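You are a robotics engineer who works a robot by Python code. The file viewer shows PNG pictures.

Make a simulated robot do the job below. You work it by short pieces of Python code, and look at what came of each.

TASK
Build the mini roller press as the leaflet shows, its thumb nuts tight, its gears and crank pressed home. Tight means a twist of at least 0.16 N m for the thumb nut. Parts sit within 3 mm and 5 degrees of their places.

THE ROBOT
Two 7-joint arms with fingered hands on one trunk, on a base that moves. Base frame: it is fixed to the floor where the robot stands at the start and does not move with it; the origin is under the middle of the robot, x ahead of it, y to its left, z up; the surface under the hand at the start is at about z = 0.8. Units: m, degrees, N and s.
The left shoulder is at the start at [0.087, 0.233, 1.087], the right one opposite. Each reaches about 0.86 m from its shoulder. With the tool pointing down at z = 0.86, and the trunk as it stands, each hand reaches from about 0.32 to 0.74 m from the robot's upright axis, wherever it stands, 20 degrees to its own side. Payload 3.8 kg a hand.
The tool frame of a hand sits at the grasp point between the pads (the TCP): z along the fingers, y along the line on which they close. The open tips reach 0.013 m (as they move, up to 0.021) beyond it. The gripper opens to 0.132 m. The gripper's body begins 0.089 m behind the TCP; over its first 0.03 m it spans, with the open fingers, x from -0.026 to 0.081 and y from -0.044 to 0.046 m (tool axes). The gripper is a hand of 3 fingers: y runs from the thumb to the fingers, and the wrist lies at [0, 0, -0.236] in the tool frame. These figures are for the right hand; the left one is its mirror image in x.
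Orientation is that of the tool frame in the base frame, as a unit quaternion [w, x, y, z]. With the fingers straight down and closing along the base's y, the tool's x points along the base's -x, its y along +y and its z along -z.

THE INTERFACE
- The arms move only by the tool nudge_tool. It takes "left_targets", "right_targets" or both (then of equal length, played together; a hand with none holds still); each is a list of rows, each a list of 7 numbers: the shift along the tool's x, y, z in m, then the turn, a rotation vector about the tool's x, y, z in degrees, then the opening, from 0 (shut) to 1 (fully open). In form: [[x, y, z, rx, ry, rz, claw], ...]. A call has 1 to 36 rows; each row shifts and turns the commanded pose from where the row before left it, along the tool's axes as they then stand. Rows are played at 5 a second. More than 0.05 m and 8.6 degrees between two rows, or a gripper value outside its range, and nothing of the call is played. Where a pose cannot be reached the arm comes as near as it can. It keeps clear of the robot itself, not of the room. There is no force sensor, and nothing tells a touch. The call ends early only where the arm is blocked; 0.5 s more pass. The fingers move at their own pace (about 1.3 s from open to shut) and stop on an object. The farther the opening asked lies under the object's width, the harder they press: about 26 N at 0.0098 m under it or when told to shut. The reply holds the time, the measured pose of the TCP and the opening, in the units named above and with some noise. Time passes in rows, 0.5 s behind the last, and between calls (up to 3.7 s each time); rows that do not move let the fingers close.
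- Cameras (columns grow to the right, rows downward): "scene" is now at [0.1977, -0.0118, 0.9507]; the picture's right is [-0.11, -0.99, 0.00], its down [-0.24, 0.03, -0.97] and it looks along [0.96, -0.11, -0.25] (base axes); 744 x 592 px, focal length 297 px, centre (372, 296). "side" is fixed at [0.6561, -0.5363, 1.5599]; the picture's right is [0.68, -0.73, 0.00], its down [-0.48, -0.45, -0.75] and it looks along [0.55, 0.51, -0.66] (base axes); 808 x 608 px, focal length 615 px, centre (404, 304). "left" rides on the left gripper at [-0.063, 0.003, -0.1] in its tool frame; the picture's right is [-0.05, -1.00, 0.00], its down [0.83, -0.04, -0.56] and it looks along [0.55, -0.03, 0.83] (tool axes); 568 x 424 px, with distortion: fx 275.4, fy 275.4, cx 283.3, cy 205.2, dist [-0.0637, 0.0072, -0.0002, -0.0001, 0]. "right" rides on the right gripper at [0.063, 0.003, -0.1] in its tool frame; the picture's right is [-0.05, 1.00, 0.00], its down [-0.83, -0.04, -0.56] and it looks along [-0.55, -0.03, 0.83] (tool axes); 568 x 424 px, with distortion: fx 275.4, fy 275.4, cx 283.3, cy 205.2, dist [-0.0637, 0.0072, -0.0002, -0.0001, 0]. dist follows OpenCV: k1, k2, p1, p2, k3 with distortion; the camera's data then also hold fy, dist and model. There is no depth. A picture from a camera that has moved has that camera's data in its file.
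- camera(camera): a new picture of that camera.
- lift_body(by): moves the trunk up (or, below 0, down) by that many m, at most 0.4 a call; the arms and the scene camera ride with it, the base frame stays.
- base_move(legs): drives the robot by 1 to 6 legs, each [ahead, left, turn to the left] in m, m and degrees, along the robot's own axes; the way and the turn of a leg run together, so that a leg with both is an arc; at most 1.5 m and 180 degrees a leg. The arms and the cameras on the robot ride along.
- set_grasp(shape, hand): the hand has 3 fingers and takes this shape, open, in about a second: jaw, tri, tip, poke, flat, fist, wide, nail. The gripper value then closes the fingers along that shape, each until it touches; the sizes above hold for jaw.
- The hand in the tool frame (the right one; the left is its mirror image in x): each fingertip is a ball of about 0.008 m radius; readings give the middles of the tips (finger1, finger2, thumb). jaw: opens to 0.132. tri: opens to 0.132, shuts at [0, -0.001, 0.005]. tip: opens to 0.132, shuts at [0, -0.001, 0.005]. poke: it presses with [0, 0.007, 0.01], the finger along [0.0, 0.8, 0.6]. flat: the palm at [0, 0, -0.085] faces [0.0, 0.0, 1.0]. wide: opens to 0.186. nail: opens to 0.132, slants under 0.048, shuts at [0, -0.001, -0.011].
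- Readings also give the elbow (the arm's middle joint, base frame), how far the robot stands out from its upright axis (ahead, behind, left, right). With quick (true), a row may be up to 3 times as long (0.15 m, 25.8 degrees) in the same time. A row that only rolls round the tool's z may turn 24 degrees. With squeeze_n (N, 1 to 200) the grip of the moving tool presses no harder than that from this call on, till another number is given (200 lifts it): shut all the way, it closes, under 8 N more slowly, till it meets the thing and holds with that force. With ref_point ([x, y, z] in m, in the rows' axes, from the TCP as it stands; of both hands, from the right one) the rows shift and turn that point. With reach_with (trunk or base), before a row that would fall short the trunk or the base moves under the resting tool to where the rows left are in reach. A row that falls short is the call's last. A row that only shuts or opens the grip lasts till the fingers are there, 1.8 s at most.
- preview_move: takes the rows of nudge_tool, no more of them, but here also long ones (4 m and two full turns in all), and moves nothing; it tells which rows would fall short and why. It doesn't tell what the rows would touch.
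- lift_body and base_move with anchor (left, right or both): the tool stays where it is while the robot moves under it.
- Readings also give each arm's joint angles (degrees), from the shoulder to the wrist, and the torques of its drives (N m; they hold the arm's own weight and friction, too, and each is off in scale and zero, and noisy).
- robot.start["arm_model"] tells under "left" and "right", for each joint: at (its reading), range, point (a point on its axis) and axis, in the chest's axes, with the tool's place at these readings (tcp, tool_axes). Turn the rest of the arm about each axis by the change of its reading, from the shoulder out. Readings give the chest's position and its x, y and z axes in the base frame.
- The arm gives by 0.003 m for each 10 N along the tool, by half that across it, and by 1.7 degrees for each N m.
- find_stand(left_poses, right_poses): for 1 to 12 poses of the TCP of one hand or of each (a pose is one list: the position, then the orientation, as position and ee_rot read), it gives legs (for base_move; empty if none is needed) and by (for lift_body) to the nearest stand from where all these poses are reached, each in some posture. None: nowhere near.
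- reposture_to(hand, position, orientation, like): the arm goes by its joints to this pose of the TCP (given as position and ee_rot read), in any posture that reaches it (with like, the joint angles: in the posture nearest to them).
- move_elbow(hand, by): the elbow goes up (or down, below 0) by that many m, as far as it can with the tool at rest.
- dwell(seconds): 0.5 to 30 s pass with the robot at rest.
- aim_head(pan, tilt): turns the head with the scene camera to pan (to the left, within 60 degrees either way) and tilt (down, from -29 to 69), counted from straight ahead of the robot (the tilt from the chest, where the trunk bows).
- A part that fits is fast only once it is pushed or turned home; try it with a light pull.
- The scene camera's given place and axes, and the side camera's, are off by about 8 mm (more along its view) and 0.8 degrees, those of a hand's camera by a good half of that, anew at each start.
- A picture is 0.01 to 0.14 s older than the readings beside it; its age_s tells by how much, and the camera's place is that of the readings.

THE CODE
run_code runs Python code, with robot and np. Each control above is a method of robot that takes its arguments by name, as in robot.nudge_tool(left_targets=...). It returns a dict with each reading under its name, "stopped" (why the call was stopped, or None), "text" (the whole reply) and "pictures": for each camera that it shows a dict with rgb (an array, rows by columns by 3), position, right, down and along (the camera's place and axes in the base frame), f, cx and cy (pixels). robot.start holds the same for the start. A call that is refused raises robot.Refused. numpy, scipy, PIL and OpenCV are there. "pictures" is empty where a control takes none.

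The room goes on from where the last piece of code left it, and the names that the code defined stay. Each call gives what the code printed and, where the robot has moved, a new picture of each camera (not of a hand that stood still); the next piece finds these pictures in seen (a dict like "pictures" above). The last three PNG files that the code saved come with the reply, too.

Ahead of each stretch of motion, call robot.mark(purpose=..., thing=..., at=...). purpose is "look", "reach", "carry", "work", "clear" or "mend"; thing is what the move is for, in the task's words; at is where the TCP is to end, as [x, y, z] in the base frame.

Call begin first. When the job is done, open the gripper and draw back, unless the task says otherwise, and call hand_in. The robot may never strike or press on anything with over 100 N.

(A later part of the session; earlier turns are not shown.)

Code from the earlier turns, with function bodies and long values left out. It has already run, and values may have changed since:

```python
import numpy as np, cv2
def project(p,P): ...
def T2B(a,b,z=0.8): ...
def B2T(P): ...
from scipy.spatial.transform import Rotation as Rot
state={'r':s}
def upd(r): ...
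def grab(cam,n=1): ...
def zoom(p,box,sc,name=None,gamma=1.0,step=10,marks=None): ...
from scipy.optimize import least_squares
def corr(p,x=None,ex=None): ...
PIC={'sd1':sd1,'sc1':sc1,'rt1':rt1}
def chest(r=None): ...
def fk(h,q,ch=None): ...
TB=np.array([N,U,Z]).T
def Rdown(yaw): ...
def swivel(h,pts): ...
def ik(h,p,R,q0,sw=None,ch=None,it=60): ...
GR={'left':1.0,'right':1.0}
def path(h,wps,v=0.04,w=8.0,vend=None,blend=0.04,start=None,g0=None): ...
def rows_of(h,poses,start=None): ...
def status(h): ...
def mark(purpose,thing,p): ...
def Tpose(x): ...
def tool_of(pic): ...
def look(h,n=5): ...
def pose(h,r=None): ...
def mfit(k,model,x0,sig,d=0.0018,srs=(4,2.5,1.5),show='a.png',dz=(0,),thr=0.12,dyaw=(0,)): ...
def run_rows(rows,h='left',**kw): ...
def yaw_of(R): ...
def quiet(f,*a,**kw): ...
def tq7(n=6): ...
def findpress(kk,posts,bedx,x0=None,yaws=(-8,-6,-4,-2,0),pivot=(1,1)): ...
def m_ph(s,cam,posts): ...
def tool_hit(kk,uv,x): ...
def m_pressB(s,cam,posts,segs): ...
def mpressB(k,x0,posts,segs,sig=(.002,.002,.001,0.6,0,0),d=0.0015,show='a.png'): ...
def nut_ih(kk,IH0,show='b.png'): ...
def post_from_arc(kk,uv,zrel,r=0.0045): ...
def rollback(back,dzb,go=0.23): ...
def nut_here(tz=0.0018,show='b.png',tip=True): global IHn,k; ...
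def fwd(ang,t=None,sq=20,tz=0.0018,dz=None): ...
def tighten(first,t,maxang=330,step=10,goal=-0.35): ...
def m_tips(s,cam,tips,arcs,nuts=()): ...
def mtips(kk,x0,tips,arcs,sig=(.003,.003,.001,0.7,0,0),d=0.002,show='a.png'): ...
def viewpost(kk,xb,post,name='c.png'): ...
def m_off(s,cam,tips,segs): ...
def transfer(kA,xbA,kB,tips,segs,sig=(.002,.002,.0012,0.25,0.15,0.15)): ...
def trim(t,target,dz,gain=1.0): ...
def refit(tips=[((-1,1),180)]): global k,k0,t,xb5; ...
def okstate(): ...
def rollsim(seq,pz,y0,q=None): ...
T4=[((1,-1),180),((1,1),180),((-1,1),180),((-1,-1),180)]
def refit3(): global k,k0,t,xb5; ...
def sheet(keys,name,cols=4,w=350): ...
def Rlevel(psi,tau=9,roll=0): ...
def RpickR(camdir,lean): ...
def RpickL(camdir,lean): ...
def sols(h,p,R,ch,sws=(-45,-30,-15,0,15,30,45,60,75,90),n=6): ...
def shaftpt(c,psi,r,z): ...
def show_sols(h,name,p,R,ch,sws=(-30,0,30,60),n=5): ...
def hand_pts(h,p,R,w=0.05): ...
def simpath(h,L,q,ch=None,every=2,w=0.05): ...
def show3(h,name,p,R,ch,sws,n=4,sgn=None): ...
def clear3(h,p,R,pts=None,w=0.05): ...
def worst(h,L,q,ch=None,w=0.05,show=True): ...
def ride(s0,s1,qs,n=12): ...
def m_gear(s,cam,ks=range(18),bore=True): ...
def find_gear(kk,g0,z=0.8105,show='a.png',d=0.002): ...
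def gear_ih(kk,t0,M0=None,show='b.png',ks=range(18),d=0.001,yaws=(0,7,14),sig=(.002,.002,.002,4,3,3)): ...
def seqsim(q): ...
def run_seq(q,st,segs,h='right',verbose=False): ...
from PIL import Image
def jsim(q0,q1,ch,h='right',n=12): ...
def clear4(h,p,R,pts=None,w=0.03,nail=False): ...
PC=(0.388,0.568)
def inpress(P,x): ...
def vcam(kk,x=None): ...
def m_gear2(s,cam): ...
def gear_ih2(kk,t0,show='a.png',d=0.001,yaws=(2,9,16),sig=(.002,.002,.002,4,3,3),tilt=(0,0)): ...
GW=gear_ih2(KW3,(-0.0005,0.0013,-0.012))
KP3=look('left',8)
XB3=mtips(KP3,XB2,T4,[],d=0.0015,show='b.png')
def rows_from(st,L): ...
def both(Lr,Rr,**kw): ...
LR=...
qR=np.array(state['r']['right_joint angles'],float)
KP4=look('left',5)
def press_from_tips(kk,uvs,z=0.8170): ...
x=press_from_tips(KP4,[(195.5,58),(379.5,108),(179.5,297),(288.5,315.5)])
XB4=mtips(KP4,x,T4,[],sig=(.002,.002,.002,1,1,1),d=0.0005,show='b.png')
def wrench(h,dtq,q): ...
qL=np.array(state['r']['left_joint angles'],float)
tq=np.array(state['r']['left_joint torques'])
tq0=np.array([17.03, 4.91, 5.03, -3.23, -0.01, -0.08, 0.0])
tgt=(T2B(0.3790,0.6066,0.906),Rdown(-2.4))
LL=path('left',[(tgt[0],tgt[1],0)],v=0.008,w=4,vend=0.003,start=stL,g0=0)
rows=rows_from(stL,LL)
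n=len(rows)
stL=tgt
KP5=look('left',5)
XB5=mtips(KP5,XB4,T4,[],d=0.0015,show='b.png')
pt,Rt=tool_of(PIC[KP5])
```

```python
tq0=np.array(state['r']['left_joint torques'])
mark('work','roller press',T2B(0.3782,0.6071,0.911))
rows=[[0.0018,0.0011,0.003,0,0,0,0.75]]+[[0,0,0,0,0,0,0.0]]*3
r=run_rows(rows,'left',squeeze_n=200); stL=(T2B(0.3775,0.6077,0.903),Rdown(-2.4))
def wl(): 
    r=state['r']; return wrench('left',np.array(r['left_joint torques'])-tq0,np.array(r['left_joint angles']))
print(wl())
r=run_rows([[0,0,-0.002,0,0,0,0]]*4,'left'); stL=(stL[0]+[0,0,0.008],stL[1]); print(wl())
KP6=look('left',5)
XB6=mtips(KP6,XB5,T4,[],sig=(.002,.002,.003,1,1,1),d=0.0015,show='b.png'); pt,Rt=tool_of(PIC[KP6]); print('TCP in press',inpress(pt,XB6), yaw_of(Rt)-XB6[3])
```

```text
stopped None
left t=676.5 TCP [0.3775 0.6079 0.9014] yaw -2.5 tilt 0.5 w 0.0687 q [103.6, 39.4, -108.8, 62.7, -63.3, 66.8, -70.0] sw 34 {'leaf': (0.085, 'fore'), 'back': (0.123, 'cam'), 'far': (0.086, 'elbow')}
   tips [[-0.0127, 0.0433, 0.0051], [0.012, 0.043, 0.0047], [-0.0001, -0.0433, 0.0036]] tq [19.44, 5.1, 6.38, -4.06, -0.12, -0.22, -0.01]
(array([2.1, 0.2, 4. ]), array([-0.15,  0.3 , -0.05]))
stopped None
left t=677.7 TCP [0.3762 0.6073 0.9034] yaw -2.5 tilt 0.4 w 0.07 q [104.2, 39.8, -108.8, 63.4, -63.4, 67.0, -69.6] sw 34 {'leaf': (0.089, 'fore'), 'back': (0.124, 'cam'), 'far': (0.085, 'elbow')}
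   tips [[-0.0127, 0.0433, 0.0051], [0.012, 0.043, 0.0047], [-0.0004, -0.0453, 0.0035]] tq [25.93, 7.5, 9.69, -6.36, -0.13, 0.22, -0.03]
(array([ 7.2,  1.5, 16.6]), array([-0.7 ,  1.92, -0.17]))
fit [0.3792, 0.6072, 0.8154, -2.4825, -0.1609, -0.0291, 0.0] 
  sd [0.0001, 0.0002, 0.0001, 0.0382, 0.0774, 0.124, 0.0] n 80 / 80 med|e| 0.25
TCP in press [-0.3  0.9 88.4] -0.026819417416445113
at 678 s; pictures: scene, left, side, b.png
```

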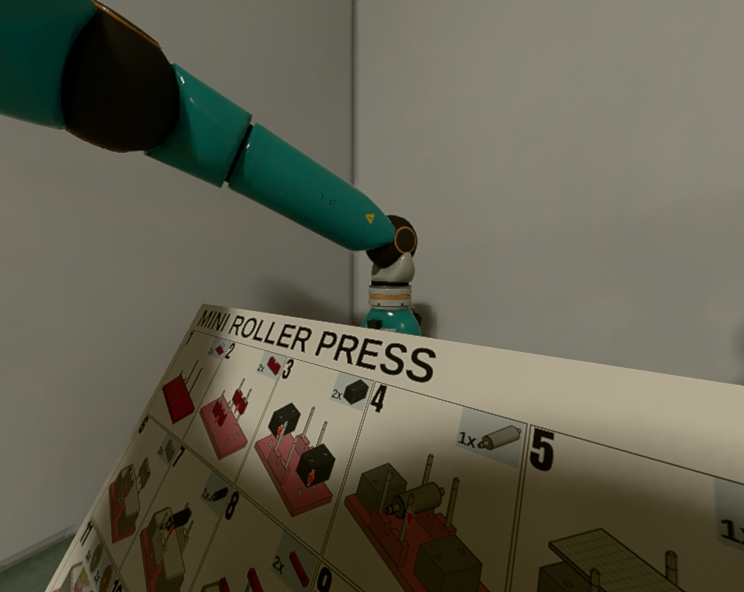

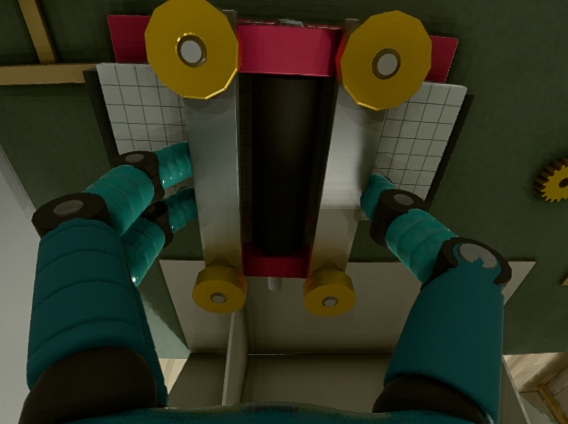

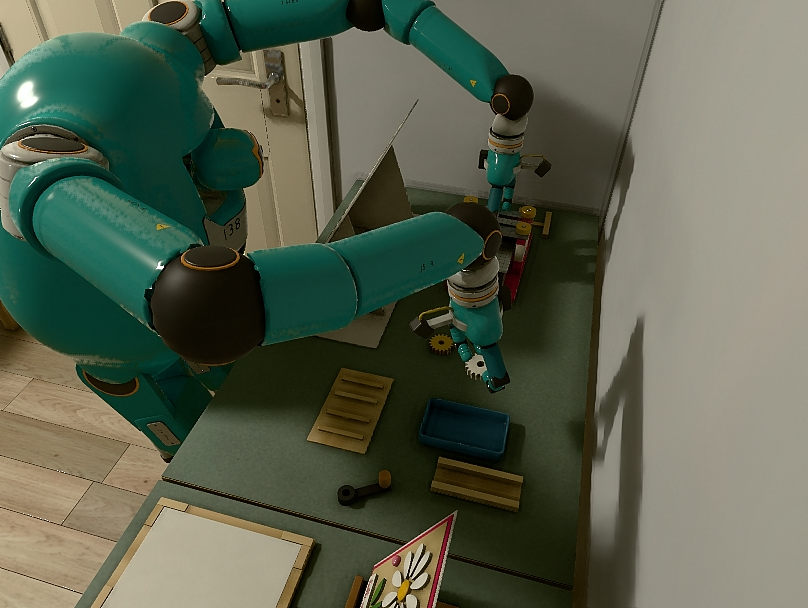

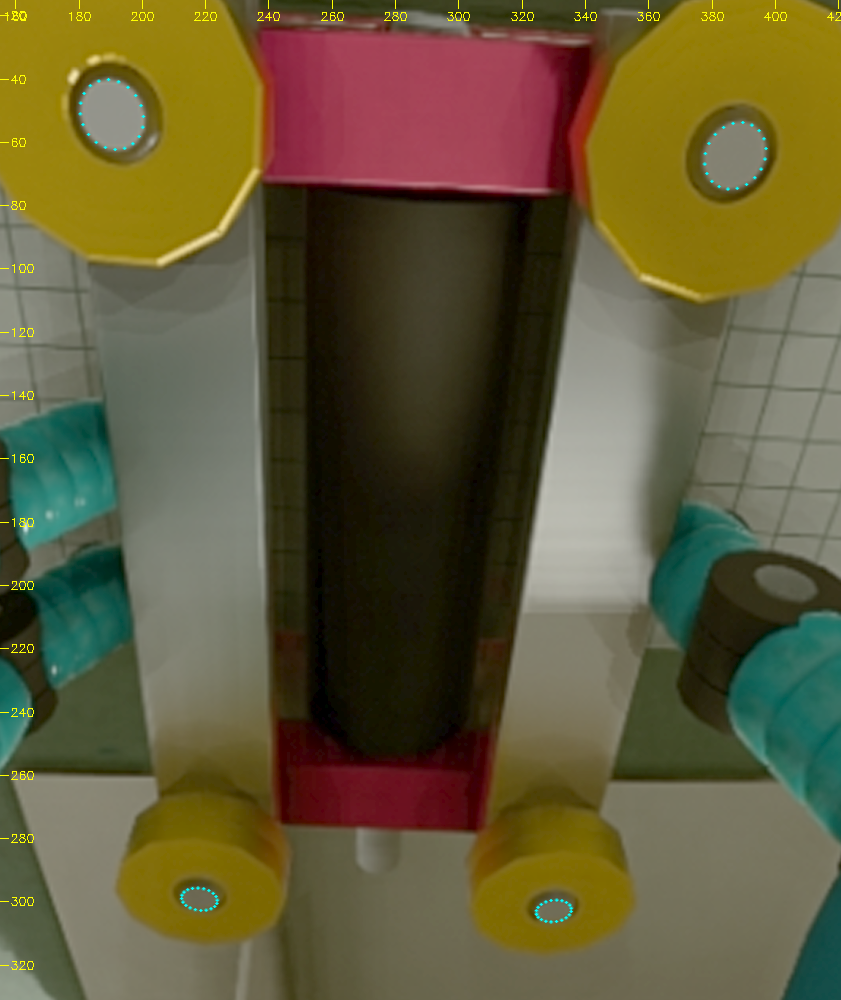

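```python
def force(h,dtq,q,wz=True):
    pp,RR,pts,axs=fk(h,q,chest()); J=np.c_[np.cross(axs,pp-pts),axs[:,2]]
    w=np.array([1,1,1,1,3,3,3.]); W=np.linalg.lstsq(J*w[:,None],dtq*w,rcond=None)[0]; return (W[:3]@TB).round(1),round(W[3],2),(dtq-J@W).round(1)
r=state['r']; qL=np.array(r['left_joint angles'])
print(force('left',np.array(r['left_joint torques'])-tq0,qL))
print(force('left',np.array([19.92, -4.97, 13.68, 2.11, 4.92, -1.52, 0.95])-tq0,np.array([104.9, 36.8, -110.4, 60.6, -62.1, 67.0, -58.8])))
pp,RR,pts,axs=fk('left',qL,chest()); print((np.cross(axs,pp-pts)@TB).round(3))
ps=grab('side',6); zoom(ps,(440,170,570,320),7,'a.png',gamma=0.6)
zoom(PIC[KP6],(120,120,440,260),4,'b.png',gamma=0.6)
```

```text
(array([-0.6,  0.8, 17.6]), np.float64(0.0), array([-0.5, -0.2,  0.9, -0.8, -0. ,  0.1, -0. ]))
(array([ -2.5, -21.6,   3.2]), np.float64(0.98), array([-0.4,  0.5,  0.7,  0.2, -0. , -0. , -0. ]))
[[ 0.292 -0.112  0.55 ]
 [ 0.029  0.517  0.166]
 [ 0.164 -0.351  0.234]
 [-0.255 -0.271 -0.134]
 [-0.084 -0.2    0.001]
 [-0.218  0.092 -0.001]
 [-0.     0.    -0.   ]]
at 683 s; pictures: a.png, b.png
```

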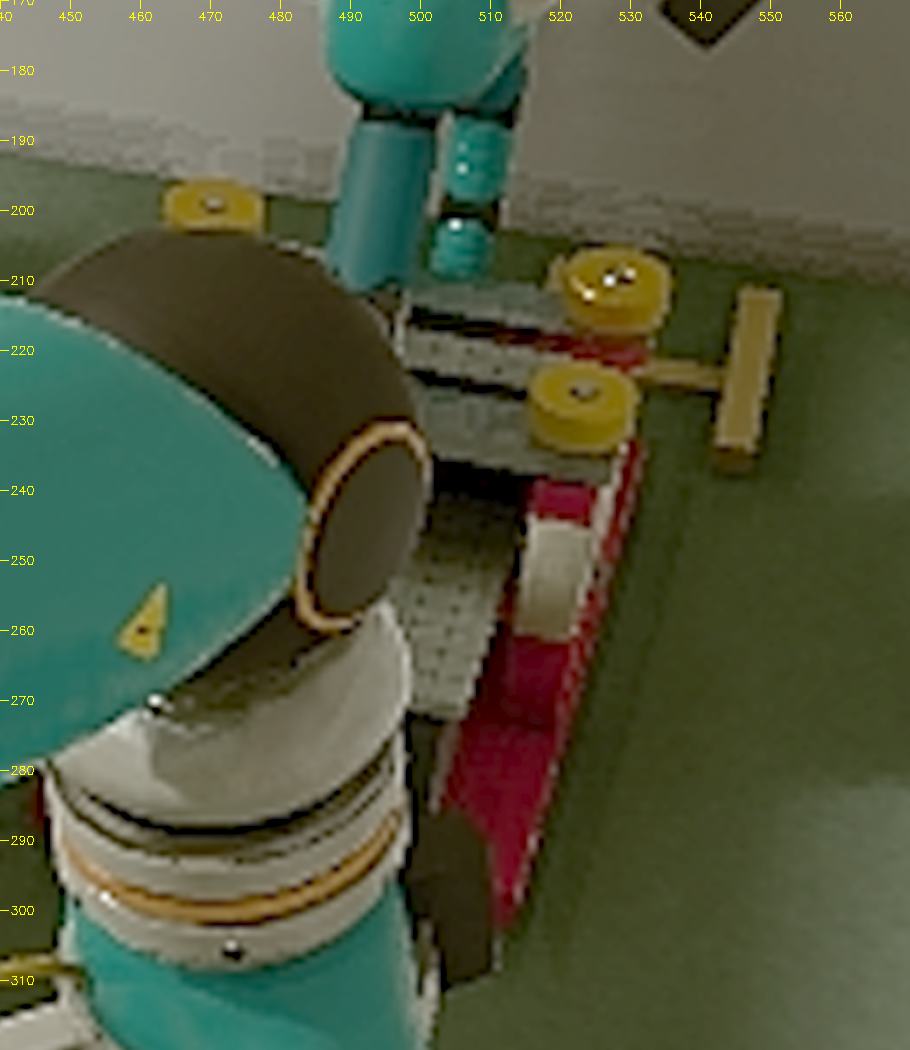

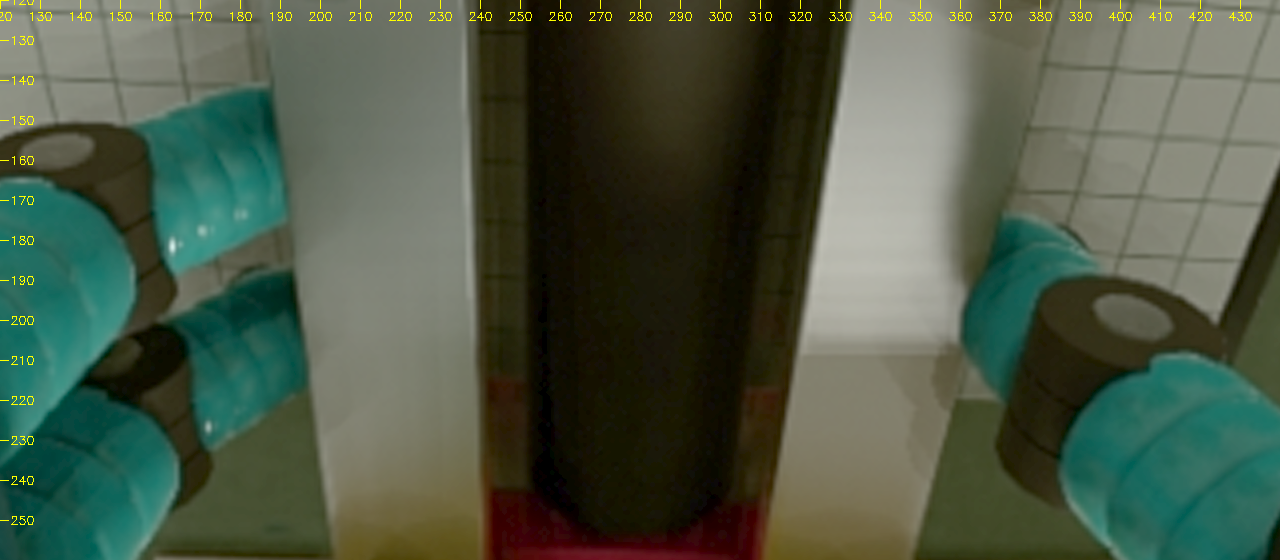

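```python
def chk(x0,show='b.png'):
    k=look('left',4); pt,Rt=tool_of(PIC[k])
    # predict from the last pose of the press in the tool
    P,Q=pt+Rt@PIT[0],Rt@PIT[1]; e=Rot.from_matrix(TB.T@Q).as_euler('ZYX',degrees=True)
    x=mfit(k,lambda s,c:m_tips(s,c,T4,[]),np.r_[B2T(P),e,0],[.002,.002,.003,1.5,1,1,0],d=0.002,show=show,thr=0.07,dyaw=(-2,0,2))
    P,Q=Tpose(x); PIT[0],PIT[1]=Rt.T@(P-pt),Rt.T@Q
    r=state['r']; print('TCP in press',inpress(pt,x),'dyaw %.1f'%(yaw_of(Rt)-x[3]),'F',force('left',np.array(r['left_joint torques'])-tq0,np.array(r['left_joint angles']))[:2]); return k,x
pt,Rt=tool_of(PIC[KP6]); P,Q=Tpose(XB6); PIT=[Rt.T@(P-pt),Rt.T@Q]
_,x=chk(XB6,None)
LL=path('left',[(stL[0]+[0,0,0.003],stL[1],0),(T2B(0.380,0.592,0.914),Rdown(5),0)],v=0.004,w=2,vend=0.002,blend=0.002,start=stL,g0=0)
print(len(LL))
r=run_rows(rows_from(stL,LL),'left'); stL=LL[-1][:2]
KP7,XB7=chk(x)
```

```text
fit [0.3791, 0.6072, 0.8154, -2.4854, -0.1207, -0.0264, 0.0] 
  sd [0.0001, 0.0002, 0.0001, 0.0384, 0.0762, 0.1253, 0.0] n 80 / 80 med|e| 0.29
TCP in press [-0.3  0.9 88.3] dyaw -0.0 F (array([-0.6,  0.8, 17.6]), np.float64(0.0))
6
stopped None
left t=692.6 TCP [0.3804 0.6022 0.9091] yaw 3.9 tilt 0.2 w 0.0712 q [104.8, 38.3, -109.1, 62.0, -62.9, 67.9, -63.3] sw 34 {'leaf': (0.092, 'fore'), 'back': (0.119, 'cam'), 'far': (0.092, 'elbow')}
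   tips [[-0.0113, 0.0468, 0.0062], [0.0122, 0.0497, 0.0041], [0.0004, -0.0403, 0.0037]] tq [25.22, 0.13, 13.94, -1.26, 3.16, -1.48, 0.75]
fit [0.3752, 0.6041, 0.8201, 0.5825, 1.8043, 0.6612, 0.0] 
  sd [0.0002, 0.0003, 0.0001, 0.0666, 0.1104, 0.1985, 0.0] n 59 / 80 med|e| 0.27
TCP in press [ 1.8 -1.4 89. ] dyaw 3.2 F (array([  0.2, -14.8,  12.9]), np.float64(0.74))
at 693 s; pictures: scene, left, side, b.png
```

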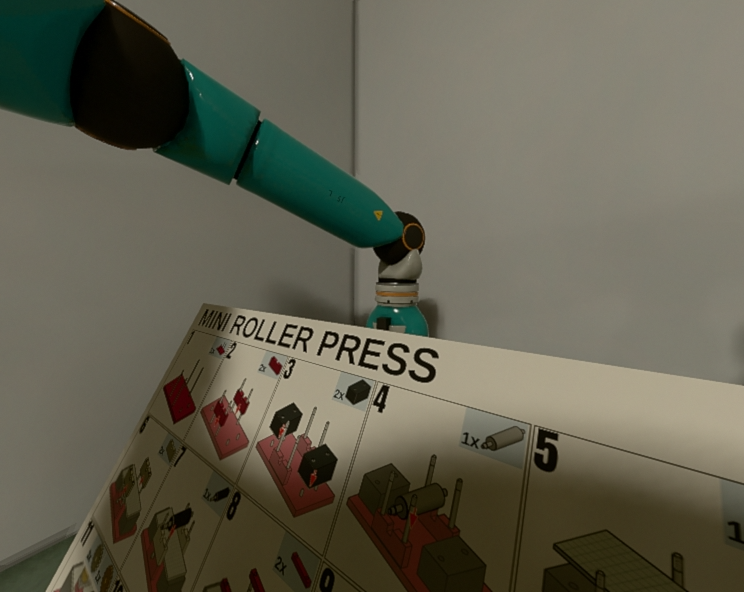

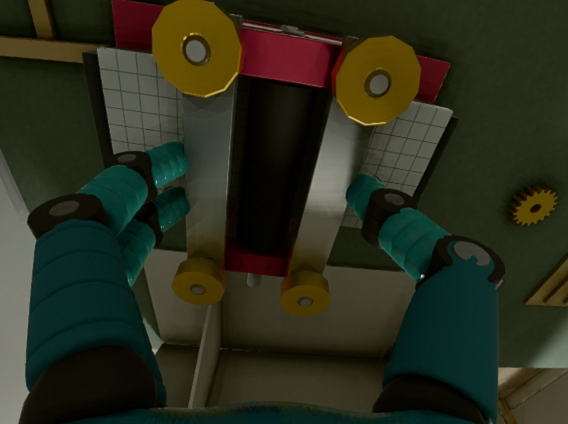

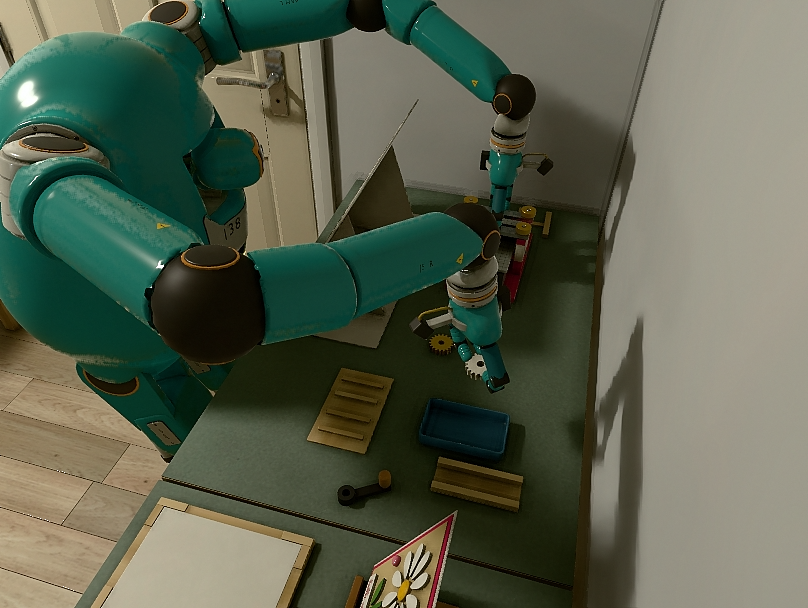

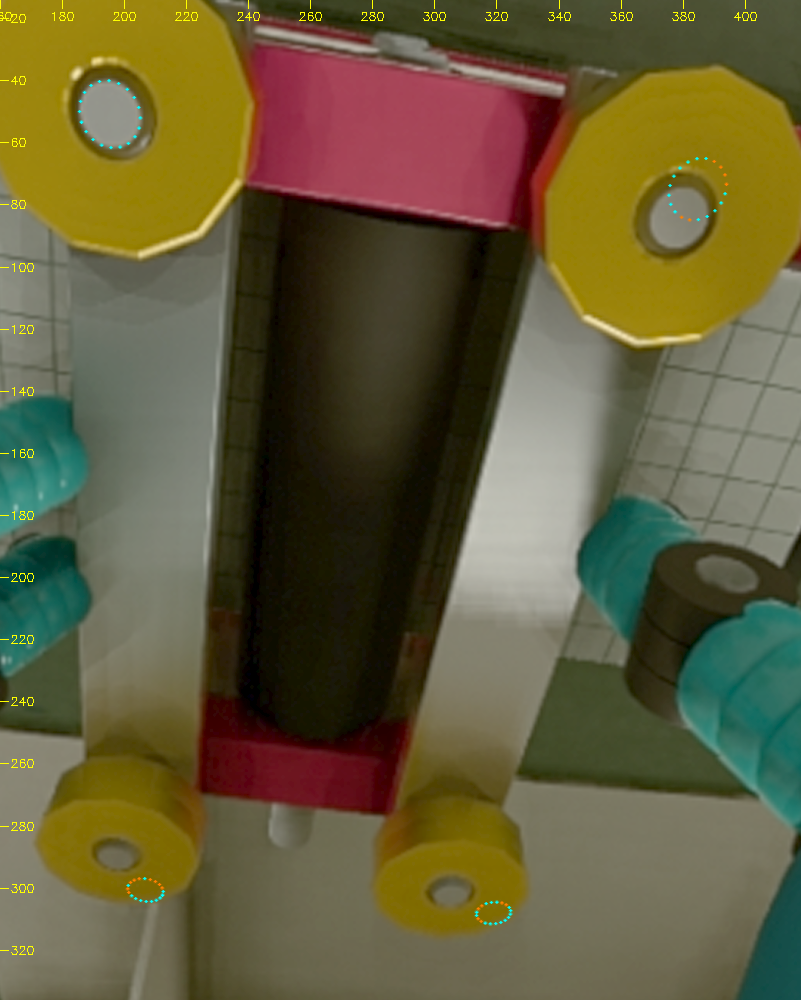

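```python
x=press_from_tips(KP7,[(195.5,50.5),(378.5,84),(197.5,289.3),(305,301)])
XB7=mtips(KP7,x,T4,[],sig=(.002,.002,.002,1,1,1),d=0.0005,show='b.png'); pt,Rt=tool_of(PIC[KP7]); print('TCP in press',inpress(pt,XB7), yaw_of(Rt)-XB7[3])
for t in state['r']['left_fingertips']: print(inpress(pt+Rt@np.array(t),XB7))
for kk,xx in ((KP3,XB3),(KP6,XB6),(KP7,XB7)):
    c=corr(PIC[kk]); P,Q=Tpose(xx)
    mk=[project(c,P+Q@np.array([a,sb*b,0.0887])) for a in np.linspace(-0.035,0.035,8) for sb in(1,-1) for b in (0.0189,0.0391)]
    zoom(PIC[kk],(120,110,440,260),4,{KP3:'a.png',KP6:'b.png',KP7:'c.png'}[kk],gamma=0.6,marks=mk)
```

```text
[ 0.3778  0.6067  0.816  -2.3961 -0.4642  0.2344] 0.12
fit [0.3773, 0.6061, 0.8165, -2.3718, -0.2319, -0.1651, 0.0] 
  sd [0.0001, 0.0002, 0.0001, 0.0391, 0.0789, 0.1214, 0.0] n 80 / 80 med|e| 0.21
TCP in press [ 3.1 -4.5 92.4] 6.154183401176708
[ 9.3 43.2 86.4]
[-14.4  43.6  88.7]
[  7.  -44.6  88.5]
at 693 s; pictures: a.png, b.png, c.png
```

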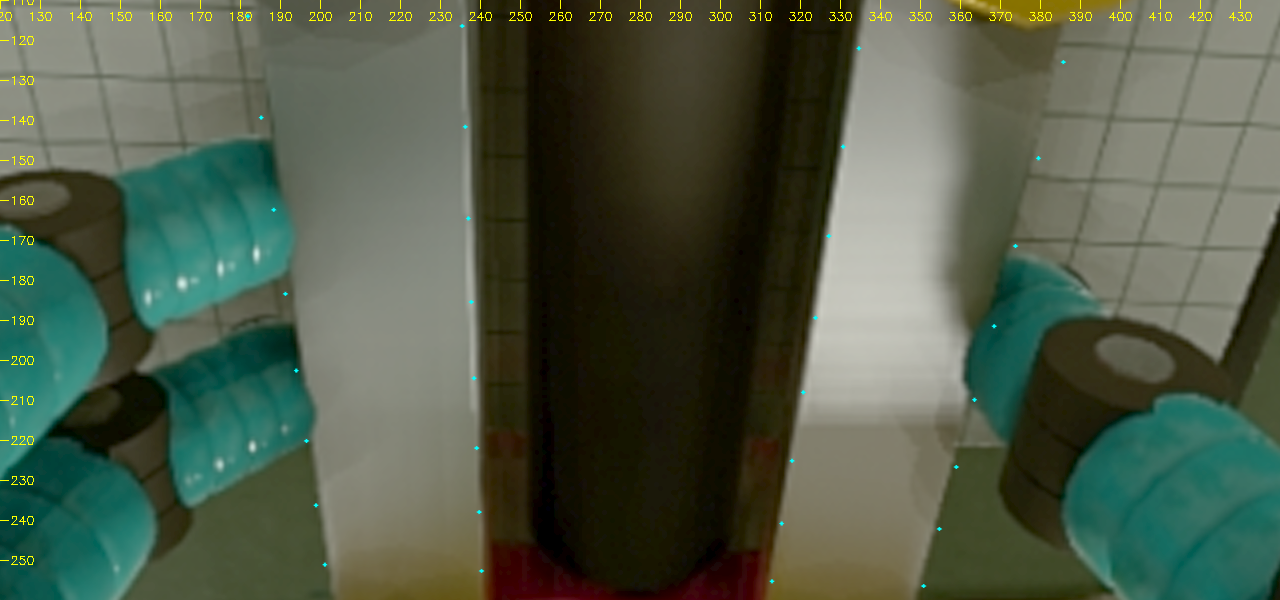

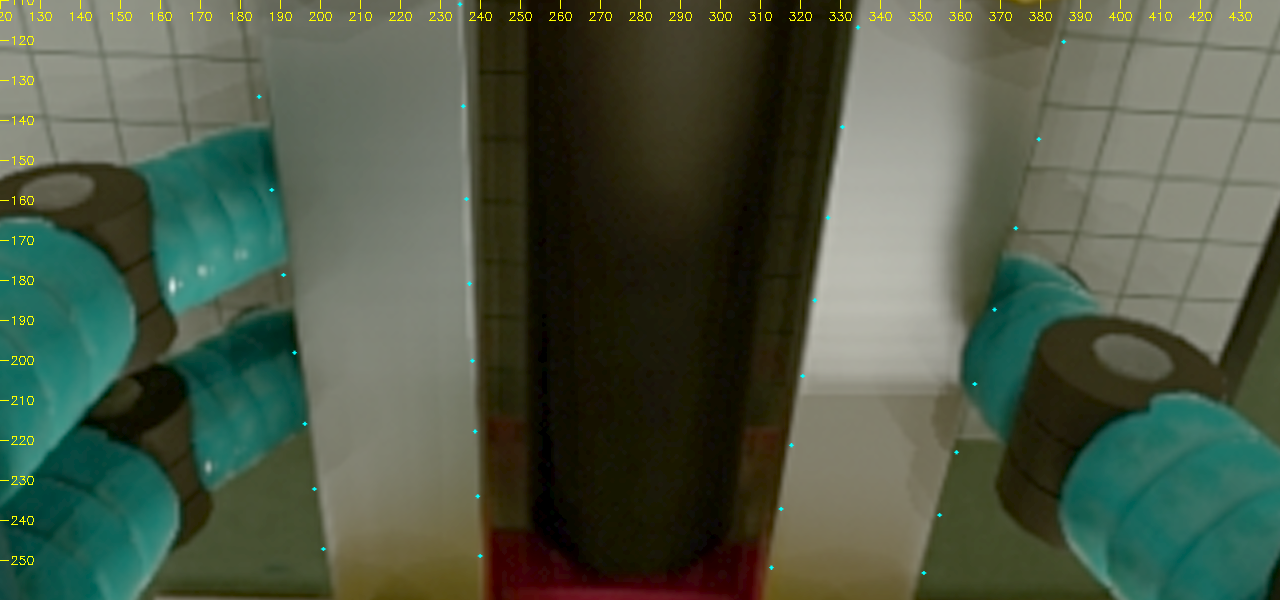

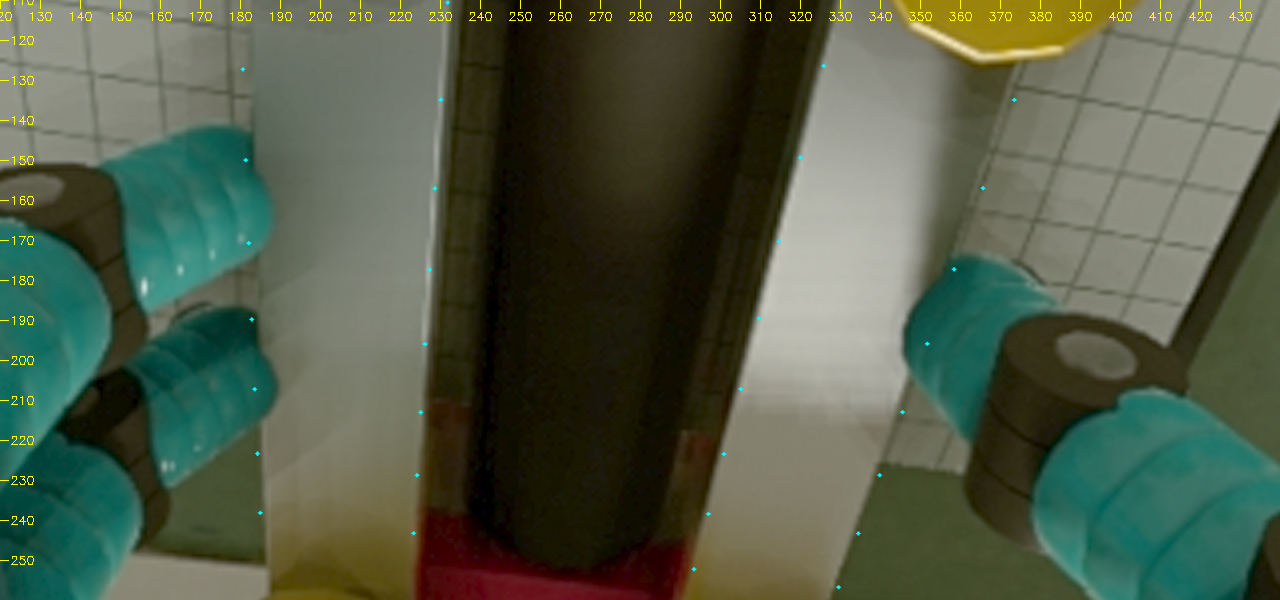

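```python
UP=np.array([0,0,1.])
def Rgive(al,be):
    d=np.array([np.cos(np.radians(be)),np.sin(np.radians(be)),0]); a=np.radians(al)
    z=np.sin(a)*d-np.cos(a)*UP; y=np.cos(a)*d+np.sin(a)*UP; return TB@np.c_[np.cross(y,z),y,z]
def take_pose(C,n,down,side,span=0.0504,zc=0.0045):
    """C: part centre, n: unit axis pointing to the left camera's side, down: left tool z; side=-1: camera-side finger pinches, +1: the other"""
    down=down-n*(down@n); down/=np.linalg.norm(down); x0=-n; u=np.cross(down,x0); s=np.arcsin(0.012/span)*side
    # pinch line u in tool = (sin s, cos s)
    y=u*np.cos(s)-x0*np.sin(s); x=x0*np.cos(s)+u*np.sin(s); R=np.c_[x,y,down]
    return C-R@np.array([side*0.0064,0.0,zc]),R
qR=np.array(state['r']['right_joint angles'],float); qL=np.array(state['r']['left_joint angles'],float); chW=chest()
GC=GW[0]+GW[1]@np.array([0,0,-0.005]); GN=-GW[1][:,2]; print(GC,GN)
stR=pose('right'); stL0=(T2B(0.378,0.606,0.96),Rdown(-2))
qL0=ik('left',*stL0,qL,None,chW)[0]
def last(h,st,wps,q):
    L=path(h,[(a,b,0.3) for a,b in wps],v=0.03,start=st,g0=0.3); m6=999; mq=np.abs(q); W={}
    for pp,RR,g in L:
        q,e,pts=ik(h,pp,RR,q,None,chW); m6=min(m6,abs(q[5])); mq=np.maximum(mq,np.abs(q))
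        for k_,v in clear3(h,pp,RR,pts,0.04).items(): W[k_]=min(W.get(k_,9),v[0])
        W['e']=max(W.get('e',0),round(e,3))
    return q,m6,W
for G in [(0.37,0.38,0.96)]:
  for al in (35,50,65):
    for be in (75,95,115):
        Rr=Rgive(al,be); C=T2B(*G); pr=C-Rr@GC
        pl,Rl=take_pose(C,Rr@GN,-Rr[:,1],-1)
        q1,m1,W1=last('right',stR,[(pr,Rr)],qR); q2,m2,W2=last('left',stL0,[(pl-0.05*Rl[:,2],Rl),(pl,Rl)],qL0)
        print(al,be,'R',q1.round(0),int(m1),W1['leaf'],W1['e'],' L',q2.round(0),int(m2),W2['leaf'],W2['far'],W2['e'])
```

```text
[-0.00016767  0.00173914 -0.0077891 ] [ 0.06508812 -0.0175422   0.99772532]
35 75 R [ 86.  58. -78. 103.  88. -46.   2.] 45 0.088 0  L [ 91.  23. -84.  36. -27.  82.   9.] 75 0.037 0.117 0.022
35 95 R [ 84.  55. -74.  92. 108. -53. -35.] 52 0.105 0  L [ 96.  40. -97.  70. -15.  47.  19.] 46 0.056 0.075 0
35 115 R [ 84.  49. -72.  77. 119. -67. -63.] 66 0.13 0  L [ 101.   47. -105.   91.  -13.   17.   32.] 16 0.047 0.042 0
50 75 R [ 77.  63. -76. 107.  84. -28.   1.] 27 0.088 0  L [102.  26. -99.  47. -26.  72.  15.] 72 0.089 0.116 0
50 95 R [ 74.  58. -69.  92. 119. -43. -49.] 42 0.112 0  L [ 106.   36. -106.   71.  -23.   47.   33.] 46 0.103 0.109 0
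50 115 R [ 77.  49. -67.  73. 131. -65. -75.] 65 0.145 0  L [ 115.   39. -116.   88.  -24.   23.   54.] 22 0.089 0.089 0
65 75 R [ 72.  65. -79. 108.  89.  -7. -10.] 7 0.094 0  L [ 110.   24. -107.   54.  -32.   68.   24.] 67 0.126 0.115 0
65 95 R [ 62.  57. -60.  90. 134. -39. -69.] 39 0.123 0  L [ 115.   29. -113.   69.  -31.   51.   45.] 50 0.12 0.114 0
65 115 R [ 69.  47. -61.  67. 142. -67. -88.] 65 0.16 0  L [ 122.   30. -121.   80.  -32.   35.   68.] 35 0.097 0.112 0
at 693 s; pictures: none, as the robot has not moved
```

```python
def hp(h,p,R,w,nail=False):
    L=hand_pts(h,p,R,w)
    if nail: L=[(c-R[:,2]*0.016+(c-p)@R[:,1]*R[:,1]*0 if n=='tip' else c-R[:,2]*0.004+np.sign((c-p)@R[:,1])*R[:,1]*0.004 if n=='dist' else c,r_,n) for c,r_,n in L]
    return L
def hh(A,B):
    best=(9,)
    for c,r_,n in A:
        for c2,r2,n2 in B:
            d=np.linalg.norm(c-c2)-r_-r2
            if d<best[0]: best=(round(float(d),4),n,n2)
    return best
XP=np.r_[0.3778,0.6066,0.8166,-2.37,0,0]
PB={'plate':((-66.3,-109,-15.7),(66.3,109,0)),'frame':((-66,-39,0),(66,39,81.5)),'tie':((-68,-39.1,81.5),(68,39.1,88.7)),'sup':((-44,-103,0),(44,103,47))}
def dpress(P,x=None,up=True,low=True):
    x=XP if x is None else x; P0,Q=Tpose(x); T=(np.atleast_2d(P)-P0)@Q*1000; D={}
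    for n,(lo,hi) in PB.items(): D[n]=np.linalg.norm(np.maximum(np.maximum(np.array(lo)-T,T-np.array(hi)),0),axis=1)
    D['nut']=np.hypot(np.maximum(np.hypot(np.abs(T[:,0])-56,np.abs(T[:,1])-29)-14.1,0),np.maximum(np.abs(T[:,2]-96.5)-8,0))
    if up: D['ush']=np.hypot(np.maximum(np.hypot(T[:,1],T[:,2]-63.5)-5,0),np.maximum(-93-T[:,0],0)+np.maximum(T[:,0],0))
    if low: D['lsh']=np.hypot(np.maximum(np.hypot(T[:,1],T[:,2]-26)-5,0),np.maximum(-80-T[:,0],0)+np.maximum(T[:,0],0))
    return {k:v/1000 for k,v in D.items()}
def cpress(L,x=None):
    D=dpress(np.array([l[0] for l in L]),x); r_=np.array([l[1] for l in L]); best=(9,)
    for k,d in D.items():
        i=(d-r_).argmin()
        if d[i]-r_[i]<best[0]: best=(round(float(d[i]-r_[i]),4),k,L[i][2])
    return best
def shaft_pose(a_mm,z_mm,side,x=None,span=0.0504):
    P0,Q=Tpose(XP if x is None else x); C=P0+Q@np.array([a_mm,0,z_mm])/1000
    return take_pose(C,Q[:,0]*(1 if side==-1 else -1),-Q[:,2],side,span)
Rr=Rgive(50,95); CH=T2B(0.37,0.38,0.96); pr=CH-Rr@GC
for side in(-1,1):
    pl,Rl=take_pose(CH,Rr@GN,-Rr[:,1],side)
    print(side,'open',hh(hp('left',pl,Rl,0.054),hp('right',pr,Rr,0.029,True)),'shut',hh(hp('left',pl,Rl,0.032),hp('right',pr,Rr,0.029,True)),'right open',hh(hp('left',pl,Rl,0.032),hp('right',pr,Rr,0.044,True)))
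def trace(h,st,wps,q,w=0.032,every=3):
    L=path(h,[(a,b,0.3) for a,b in wps],v=0.02,start=st,g0=0.3,blend=0.03)
    for i,(pp,RR,g) in enumerate(L):
        q,e,pts=ik(h,pp,RR,q,None,chW); c=clear3(h,pp,RR,pts,w)
        if i%every==0 or i==len(L)-1: print(i,B2T(pp).round(3),q.round(0),'sw %.0f'%swivel(h,pts),c['leaf'],c['far'][0],cpress(hp(h,pp,RR,w)),'SHORT' if e>0.002 else '')
    return q
pl,Rl=take_pose(CH,Rr@GN,-Rr[:,1],-1); qh=ik('left',pl,Rl,[106,36,-106,71,-23,47,33],None,chW)[0]
p1,R1=shaft_pose(-110,63.5,-1); p2,_=shaft_pose(-84,63.5,-1); print(yaw_of(R1))
trace('left',(pl,Rl),[(T2B(0.30,0.50,0.985),Rdown(40)),(p1+[0,0,0.06],R1),(p1,R1),(p2,R1)],qh)
pl,Rl=take_pose(CH,Rr@GN,-Rr[:,1],1); qh=ik('left',pl,Rl,qh,None,chW)[0]
p1,R1=shaft_pose(-103,26,1); p2,_=shaft_pose(-78,26,1); print(yaw_of(R1))
trace('left',(pl,Rl),[(T2B(0.32,0.44,0.90),Rdown(140)),(T2B(0.275,0.52,0.86),R1),(p1,R1),(p2,R1)],qh)
```

```text
-1 open (0.0049, 'knuck', 'knuck') shut (0.0016, 'knuck', 'knuck') right open (0.0014, 'knuck', 'knuck')
1 open (0.0148, 'tip', 'tip') shut (0.0043, 'dist', 'tip') right open (0.0061, 'dist', 'tip')
11.404146998026727
0 [0.368 0.385 0.968] [ 107.   36. -106.   71.  -25.   49.   30.] sw 32 (0.107, 'fore') 0.13 (0.093, 'nut', 'cam') 
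3 [0.349 0.418 0.973] [ 111.   36. -108.   70.  -32.   59.   18.] sw 34 (0.112, 'knuck') 0.136 (0.1046, 'nut', 'cam') 
6 [0.328 0.452 0.978] [ 115.   37. -110.   75.  -42.   64.    6.] sw 37 (0.092, 'knuck') 0.138 (0.0984, 'nut', 'tip') 
9 [0.308 0.487 0.983] [ 121.   40. -113.   85.  -53.   64.   -4.] sw 40 (0.074, 'knuck') 0.134 (0.0713, 'nut', 'tip') 
12 [0.288 0.533 0.973] [ 121.   46. -115.   94.  -61.   62.  -16.] sw 40 (0.064, 'base') 0.105 (0.045, 'nut', 'tip') 
15 [0.27  0.585 0.954] [ 118.   54. -116.   98.  -66.   60.  -32.] sw 38 (0.04, 'brk') 0.065 (0.0341, 'nut', 'tip') 
18 [0.262 0.61  0.914] [ 114.   56. -118.   99.  -70.   57.  -39.] sw 38 (0.035, 'brk') 0.05 (0.0278, 'nut', 'dist') 
21 [0.28  0.609 0.885] [ 110.   52. -118.   93.  -70.   55.  -41.] sw 39 (0.059, 'hand') 0.06 (0.0093, 'nut', 'knuck') 
22 [0.288 0.609 0.885] [ 109.   51. -117.   91.  -69.   56.  -42.] sw 39 (0.066, 'hand') 0.063 (0.0029, 'tie', 'dist') 
163.85585300197326
0 [0.367 0.391 0.956] [ 104.   38. -103.   74.  -32.   46.   13.] sw 29 (0.094, 'fore') 0.116 (0.0815, 'nut', 'cam') 
3 [0.351 0.408 0.936] [ 116.   35. -119.   83.  -35.   37.   41.] sw 44 (0.106, 'palm') 0.147 (0.0808, 'nut', 'cam') 
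6 [0.334 0.426 0.916] [ 126.   26. -132.   84.  -33.   37.   65.] sw 61 (0.094, 'cam') 0.21 (0.0724, 'sup', 'tip') 
9 [0.315 0.45  0.895] [ 129.   18. -140.   82.  -28.   42.   82.] sw 71 (0.075, 'cam') 0.245 (0.0365, 'sup', 'tip') 
12 [0.289 0.495 0.873] [ 129.   21. -146.   90.  -26.   34.   92.] sw 75 (0.057, 'cam') 0.237 (0.0141, 'nut', 'knuck') 
15 [0.273 0.546 0.856] [ 126.   28. -147.   94.  -34.   31.  100.] sw 73 (0.049, 'cam') 0.194 (0.0083, 'tie', 'knuck') 
18 [0.269 0.603 0.848] [ 122.   36. -147.   94.  -41.   32.   97.] sw 69 (0.042, 'fore') 0.146 (0.0149, 'tie', 'knuck') 
21 [0.294 0.612 0.847] [ 119.   36. -145.   87.  -40.   36.   94.] sw 67 (0.056, 'fore') 0.141 (-0.0041, 'nut', 'prox')
at 693 s; pictures: none, as the robot has not moved
```

```python
mark('clear','roller press',T2B(0.378,0.606,0.96))
tgt=(T2B(0.3785,0.6060,0.9100),Rdown(0))
LL=path('left',[(tgt[0],tgt[1],0)],v=0.008,w=4,vend=0.004,start=stL,g0=0)
n=len(LL); LL=[(p,R,0.0 if i<n-2 else (0.62,0.72)[i-(n-2)]) for i,(p,R,g) in enumerate(LL)]+[(tgt[0],tgt[1],0.74)]
LL+=path('left',[(T2B(0.378,0.603,0.96),Rdown(3),0.72)],v=0.02,vend=0.015,start=tgt,g0=0.74)
r=run_rows(rows_from(stL,LL),'left')
KP8=look('left',8)
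XB8=mtips(KP8,XP,T4,[],d=0.0015,show='b.png'); cp=corr(PIC[KP8])
Image.fromarray(np.clip(PIC[KP8]['rgb'],0,255).astype(np.uint8)).resize((1136,848)).save('a.png')
for dl in(-14,-4,6,16):
    dn=Rr@np.array([np.sin(np.radians(dl)),-np.cos(np.radians(dl)),0])
    pl,Rl=take_pose(CH,Rr@GN,dn,-1)
    print(dl,'open',hh(hp('left',pl,Rl,0.054),hp('right',pr,Rr,0.029,True)),'shut',hh(hp('left',pl,Rl,0.030),hp('right',pr,Rr,0.029,True)),'right open',hh(hp('left',pl,Rl,0.030),hp('right',pr,Rr,0.044,True)))
```

```text
stopped None
left t=695.8 TCP [0.377  0.6028 0.9595] yaw 3.1 tilt 0.2 w 0.0959 q [110.2, 41.4, -109.1, 64.4, -60.5, 71.7, -64.2] sw 34 {'leaf': (0.129, 'fore'), 'back': (0.123, 'cam'), 'far': (0.089, 'elbow')}
   tips [[-0.0123, 0.0557, 0.0049], [0.0118, 0.0557, 0.0048], [0.0, -0.0571, 0.0045]] tq [15.9, 3.75, 5.33, -3.64, 0.09, 0.0, -0.03]
fit [0.3783, 0.6073, 0.816, -2.4618, 0.0, 0.0, 0.0] 
  sd [0.0001, 0.0, 0.0001, 0.0404, 0.0, 0.0, 0.0] n 80 / 80 med|e| 0.16
-14 open (0.01, 'tip', 'tip') shut (-0.0001, 'dist', 'tip') right open (-0.0008, 'dist', 'tip')
-4 open (0.0079, 'knuck', 'knuck') shut (0.003, 'dist', 'tip') right open (0.0042, 'dist', 'tip')
6 open (0.0006, 'knuck', 'knuck') shut (-0.0028, 'knuck', 'knuck') right open (-0.0035, 'knuck', 'knuck')
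16 open (-0.0049, 'knuck', 'knuck') shut (-0.0096, 'mid', 'knuck') right open (-0.0095, 'knuck', 'knuck')
at 696 s; pictures: scene, left, side, b.png, a.png
```

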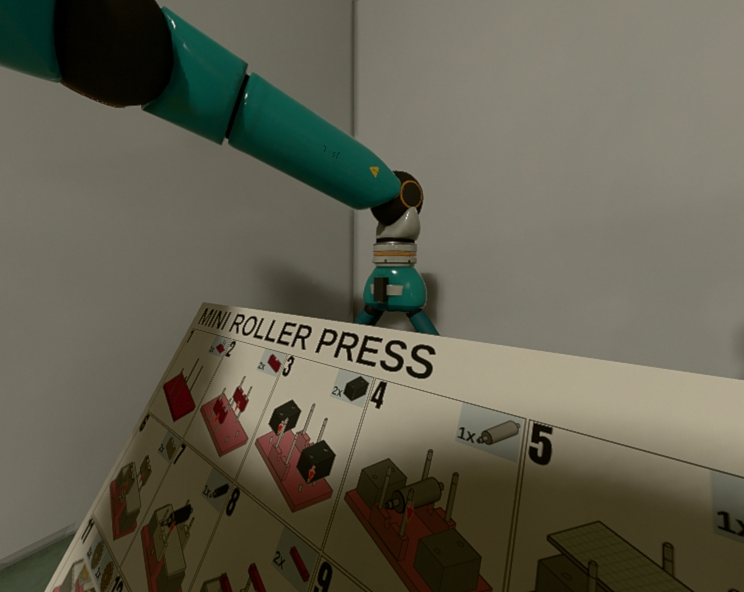

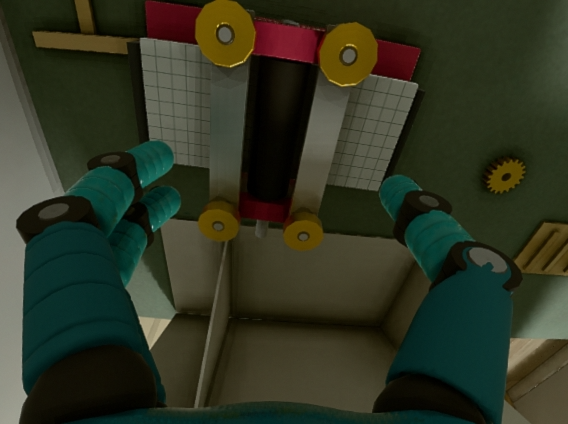

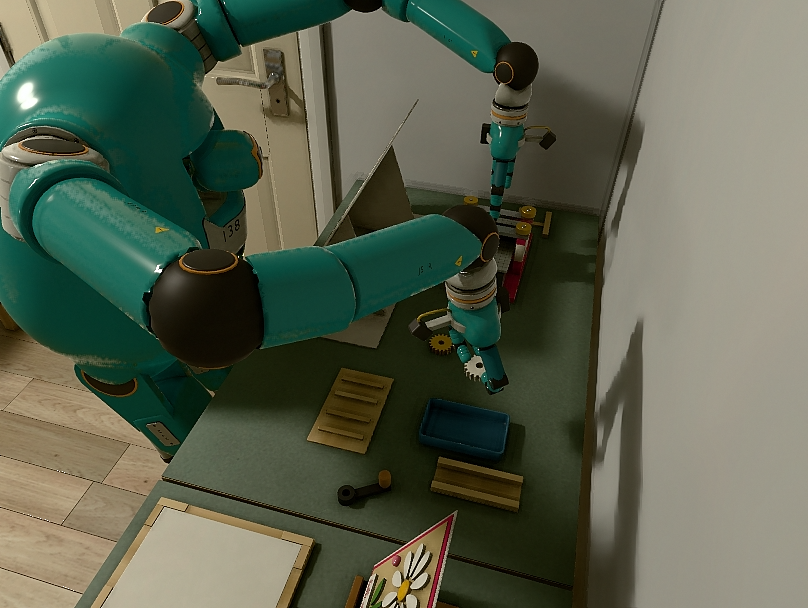

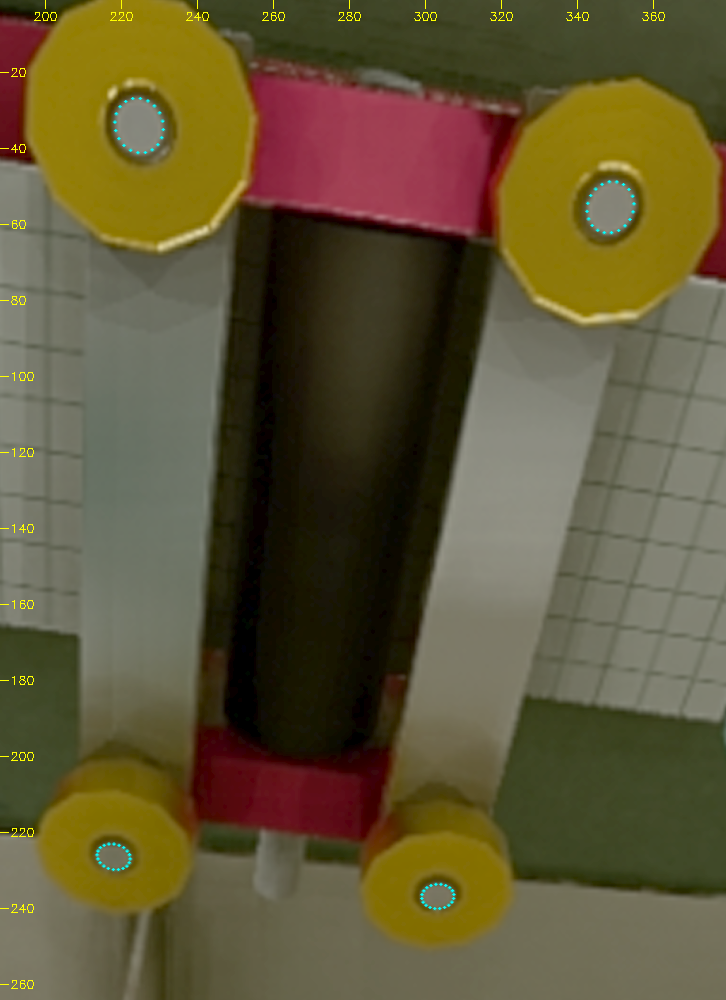

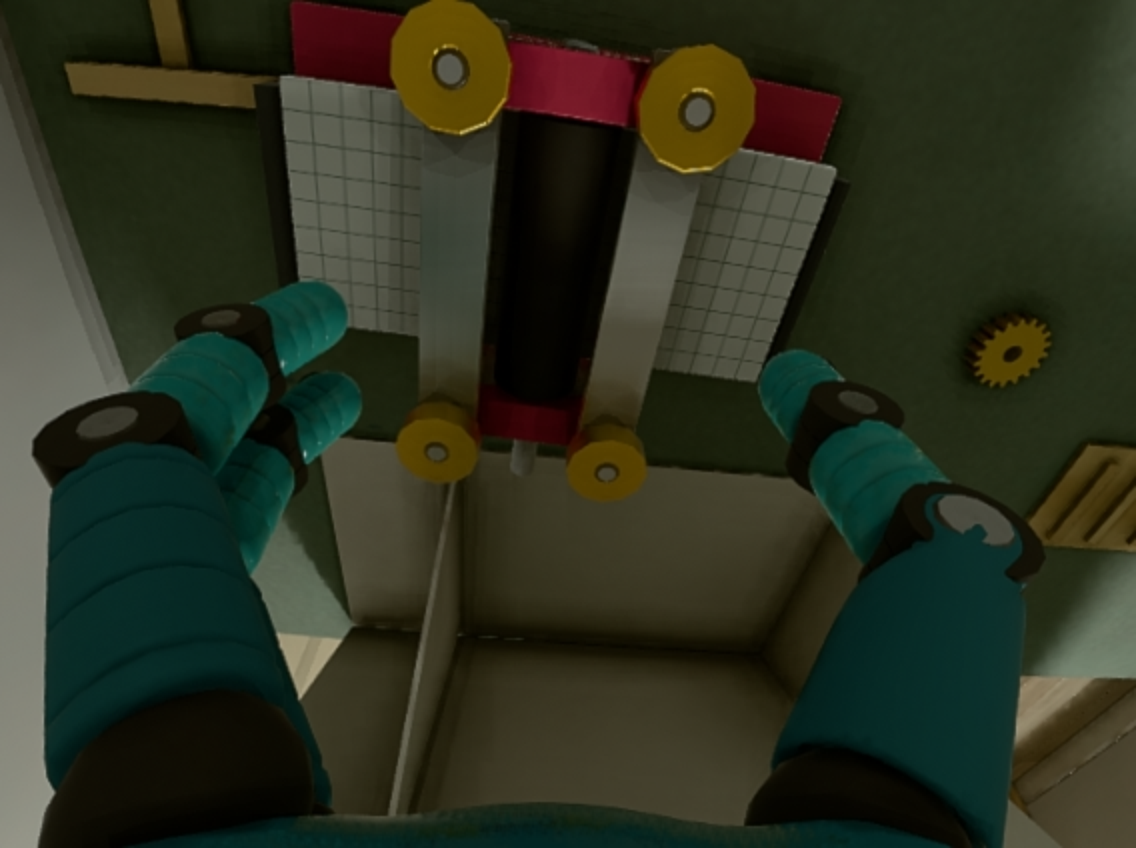

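```python
XP=XB8[:6].copy(); XP[2]=0.8165
def down_dir(Rr_,dl): return Rr_@np.array([np.sin(np.radians(dl)),-np.cos(np.radians(dl)),0])
pl,Rl=take_pose(CH,Rr@GN,down_dir(Rr,-5),-1)
qR=np.array(state['r']['right_joint angles'],float); qL=np.array(state['r']['left_joint angles'],float); chW=chest()
LL=path('left',[(T2B(0.375,0.53,1.005),Rot.from_rotvec(0.5*Rot.from_matrix(Rl@pose('left')[1].T).as_rotvec()).as_matrix()@pose('left')[1],0.55),(pl-0.045*Rl[:,2],Rl,0.42)],v=0.025,w=7,vend=0.006,blend=0.05)
LR=path('right',[(pr,Rr,0)],v=0.02,w=5,vend=0.005)
worst('left',LL,qL,w=0); worst('right',LR,qR,w=0.03)
n=max(len(LL),len(LR)); print(min(hh(hp('left',*LL[min(i,len(LL)-1)][:2],LL[min(i,len(LL)-1)][2]*0.132),hp('right',*LR[min(i,len(LR)-1)][:2],0.029,True)) for i in range(n)), min(cpress(hp('left',p,R,g*0.132)) for p,R,g in LL))
Lr,Rr_=rows_of('left',LL),rows_of('right',LR); Rr_+=[[0]*7]*(len(Lr)-len(Rr_)); Lr+=[[0]*6+[0.42]]*(len(Rr_)-len(Lr))
ext=rows_from(LL[-1][:2],[(pl-d*Rl[:,2],Rl,0.42) for d in (0.03,0.015,0.0)])
print(robot.preview_move(left_targets=Lr+ext,right_targets=Rr_+[[0]*7]*3)['text'])
```

```text
19 rows q [ 112.   44. -110.   81.  -23.   41.   34.] max|q| [112.  44. 110.  81.  60.  81.  64.] sw 34 {'leaf': (0.11, 'knuck', 18), 'back': (0.121, 'cam', 1), 'far': (0.101, 'elbow', 16), 'table': (0.147, 'tip', 0)}
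14 rows q [ 75.  58. -69.  93. 119. -43. -49.] max|q| [ 89.  68.  83.  97. 119.  68.  62.] sw 1 {'leaf': (0.112, 'cam', 13), 'back': (0.136, 'knuck', 0), 'far': (0.44, 'tip', 13), 'table': (0.115, 'tip', 0)}
(0.0001, 'tip', 'knuck') (0.0342, 'nut', 'tip')
every row is in reach
left fingertips at the last pose, as now bent (base frame): [[1.254, -0.06, 0.965], [1.243, -0.075, 0.98], [1.334, -0.141, 0.958]]
right fingertips at the last pose, as now bent (base frame): [[1.299, -0.084, 0.978], [1.311, -0.104, 0.978], [1.28, -0.11, 0.944]]
at 696 s; pictures: scene, side
```

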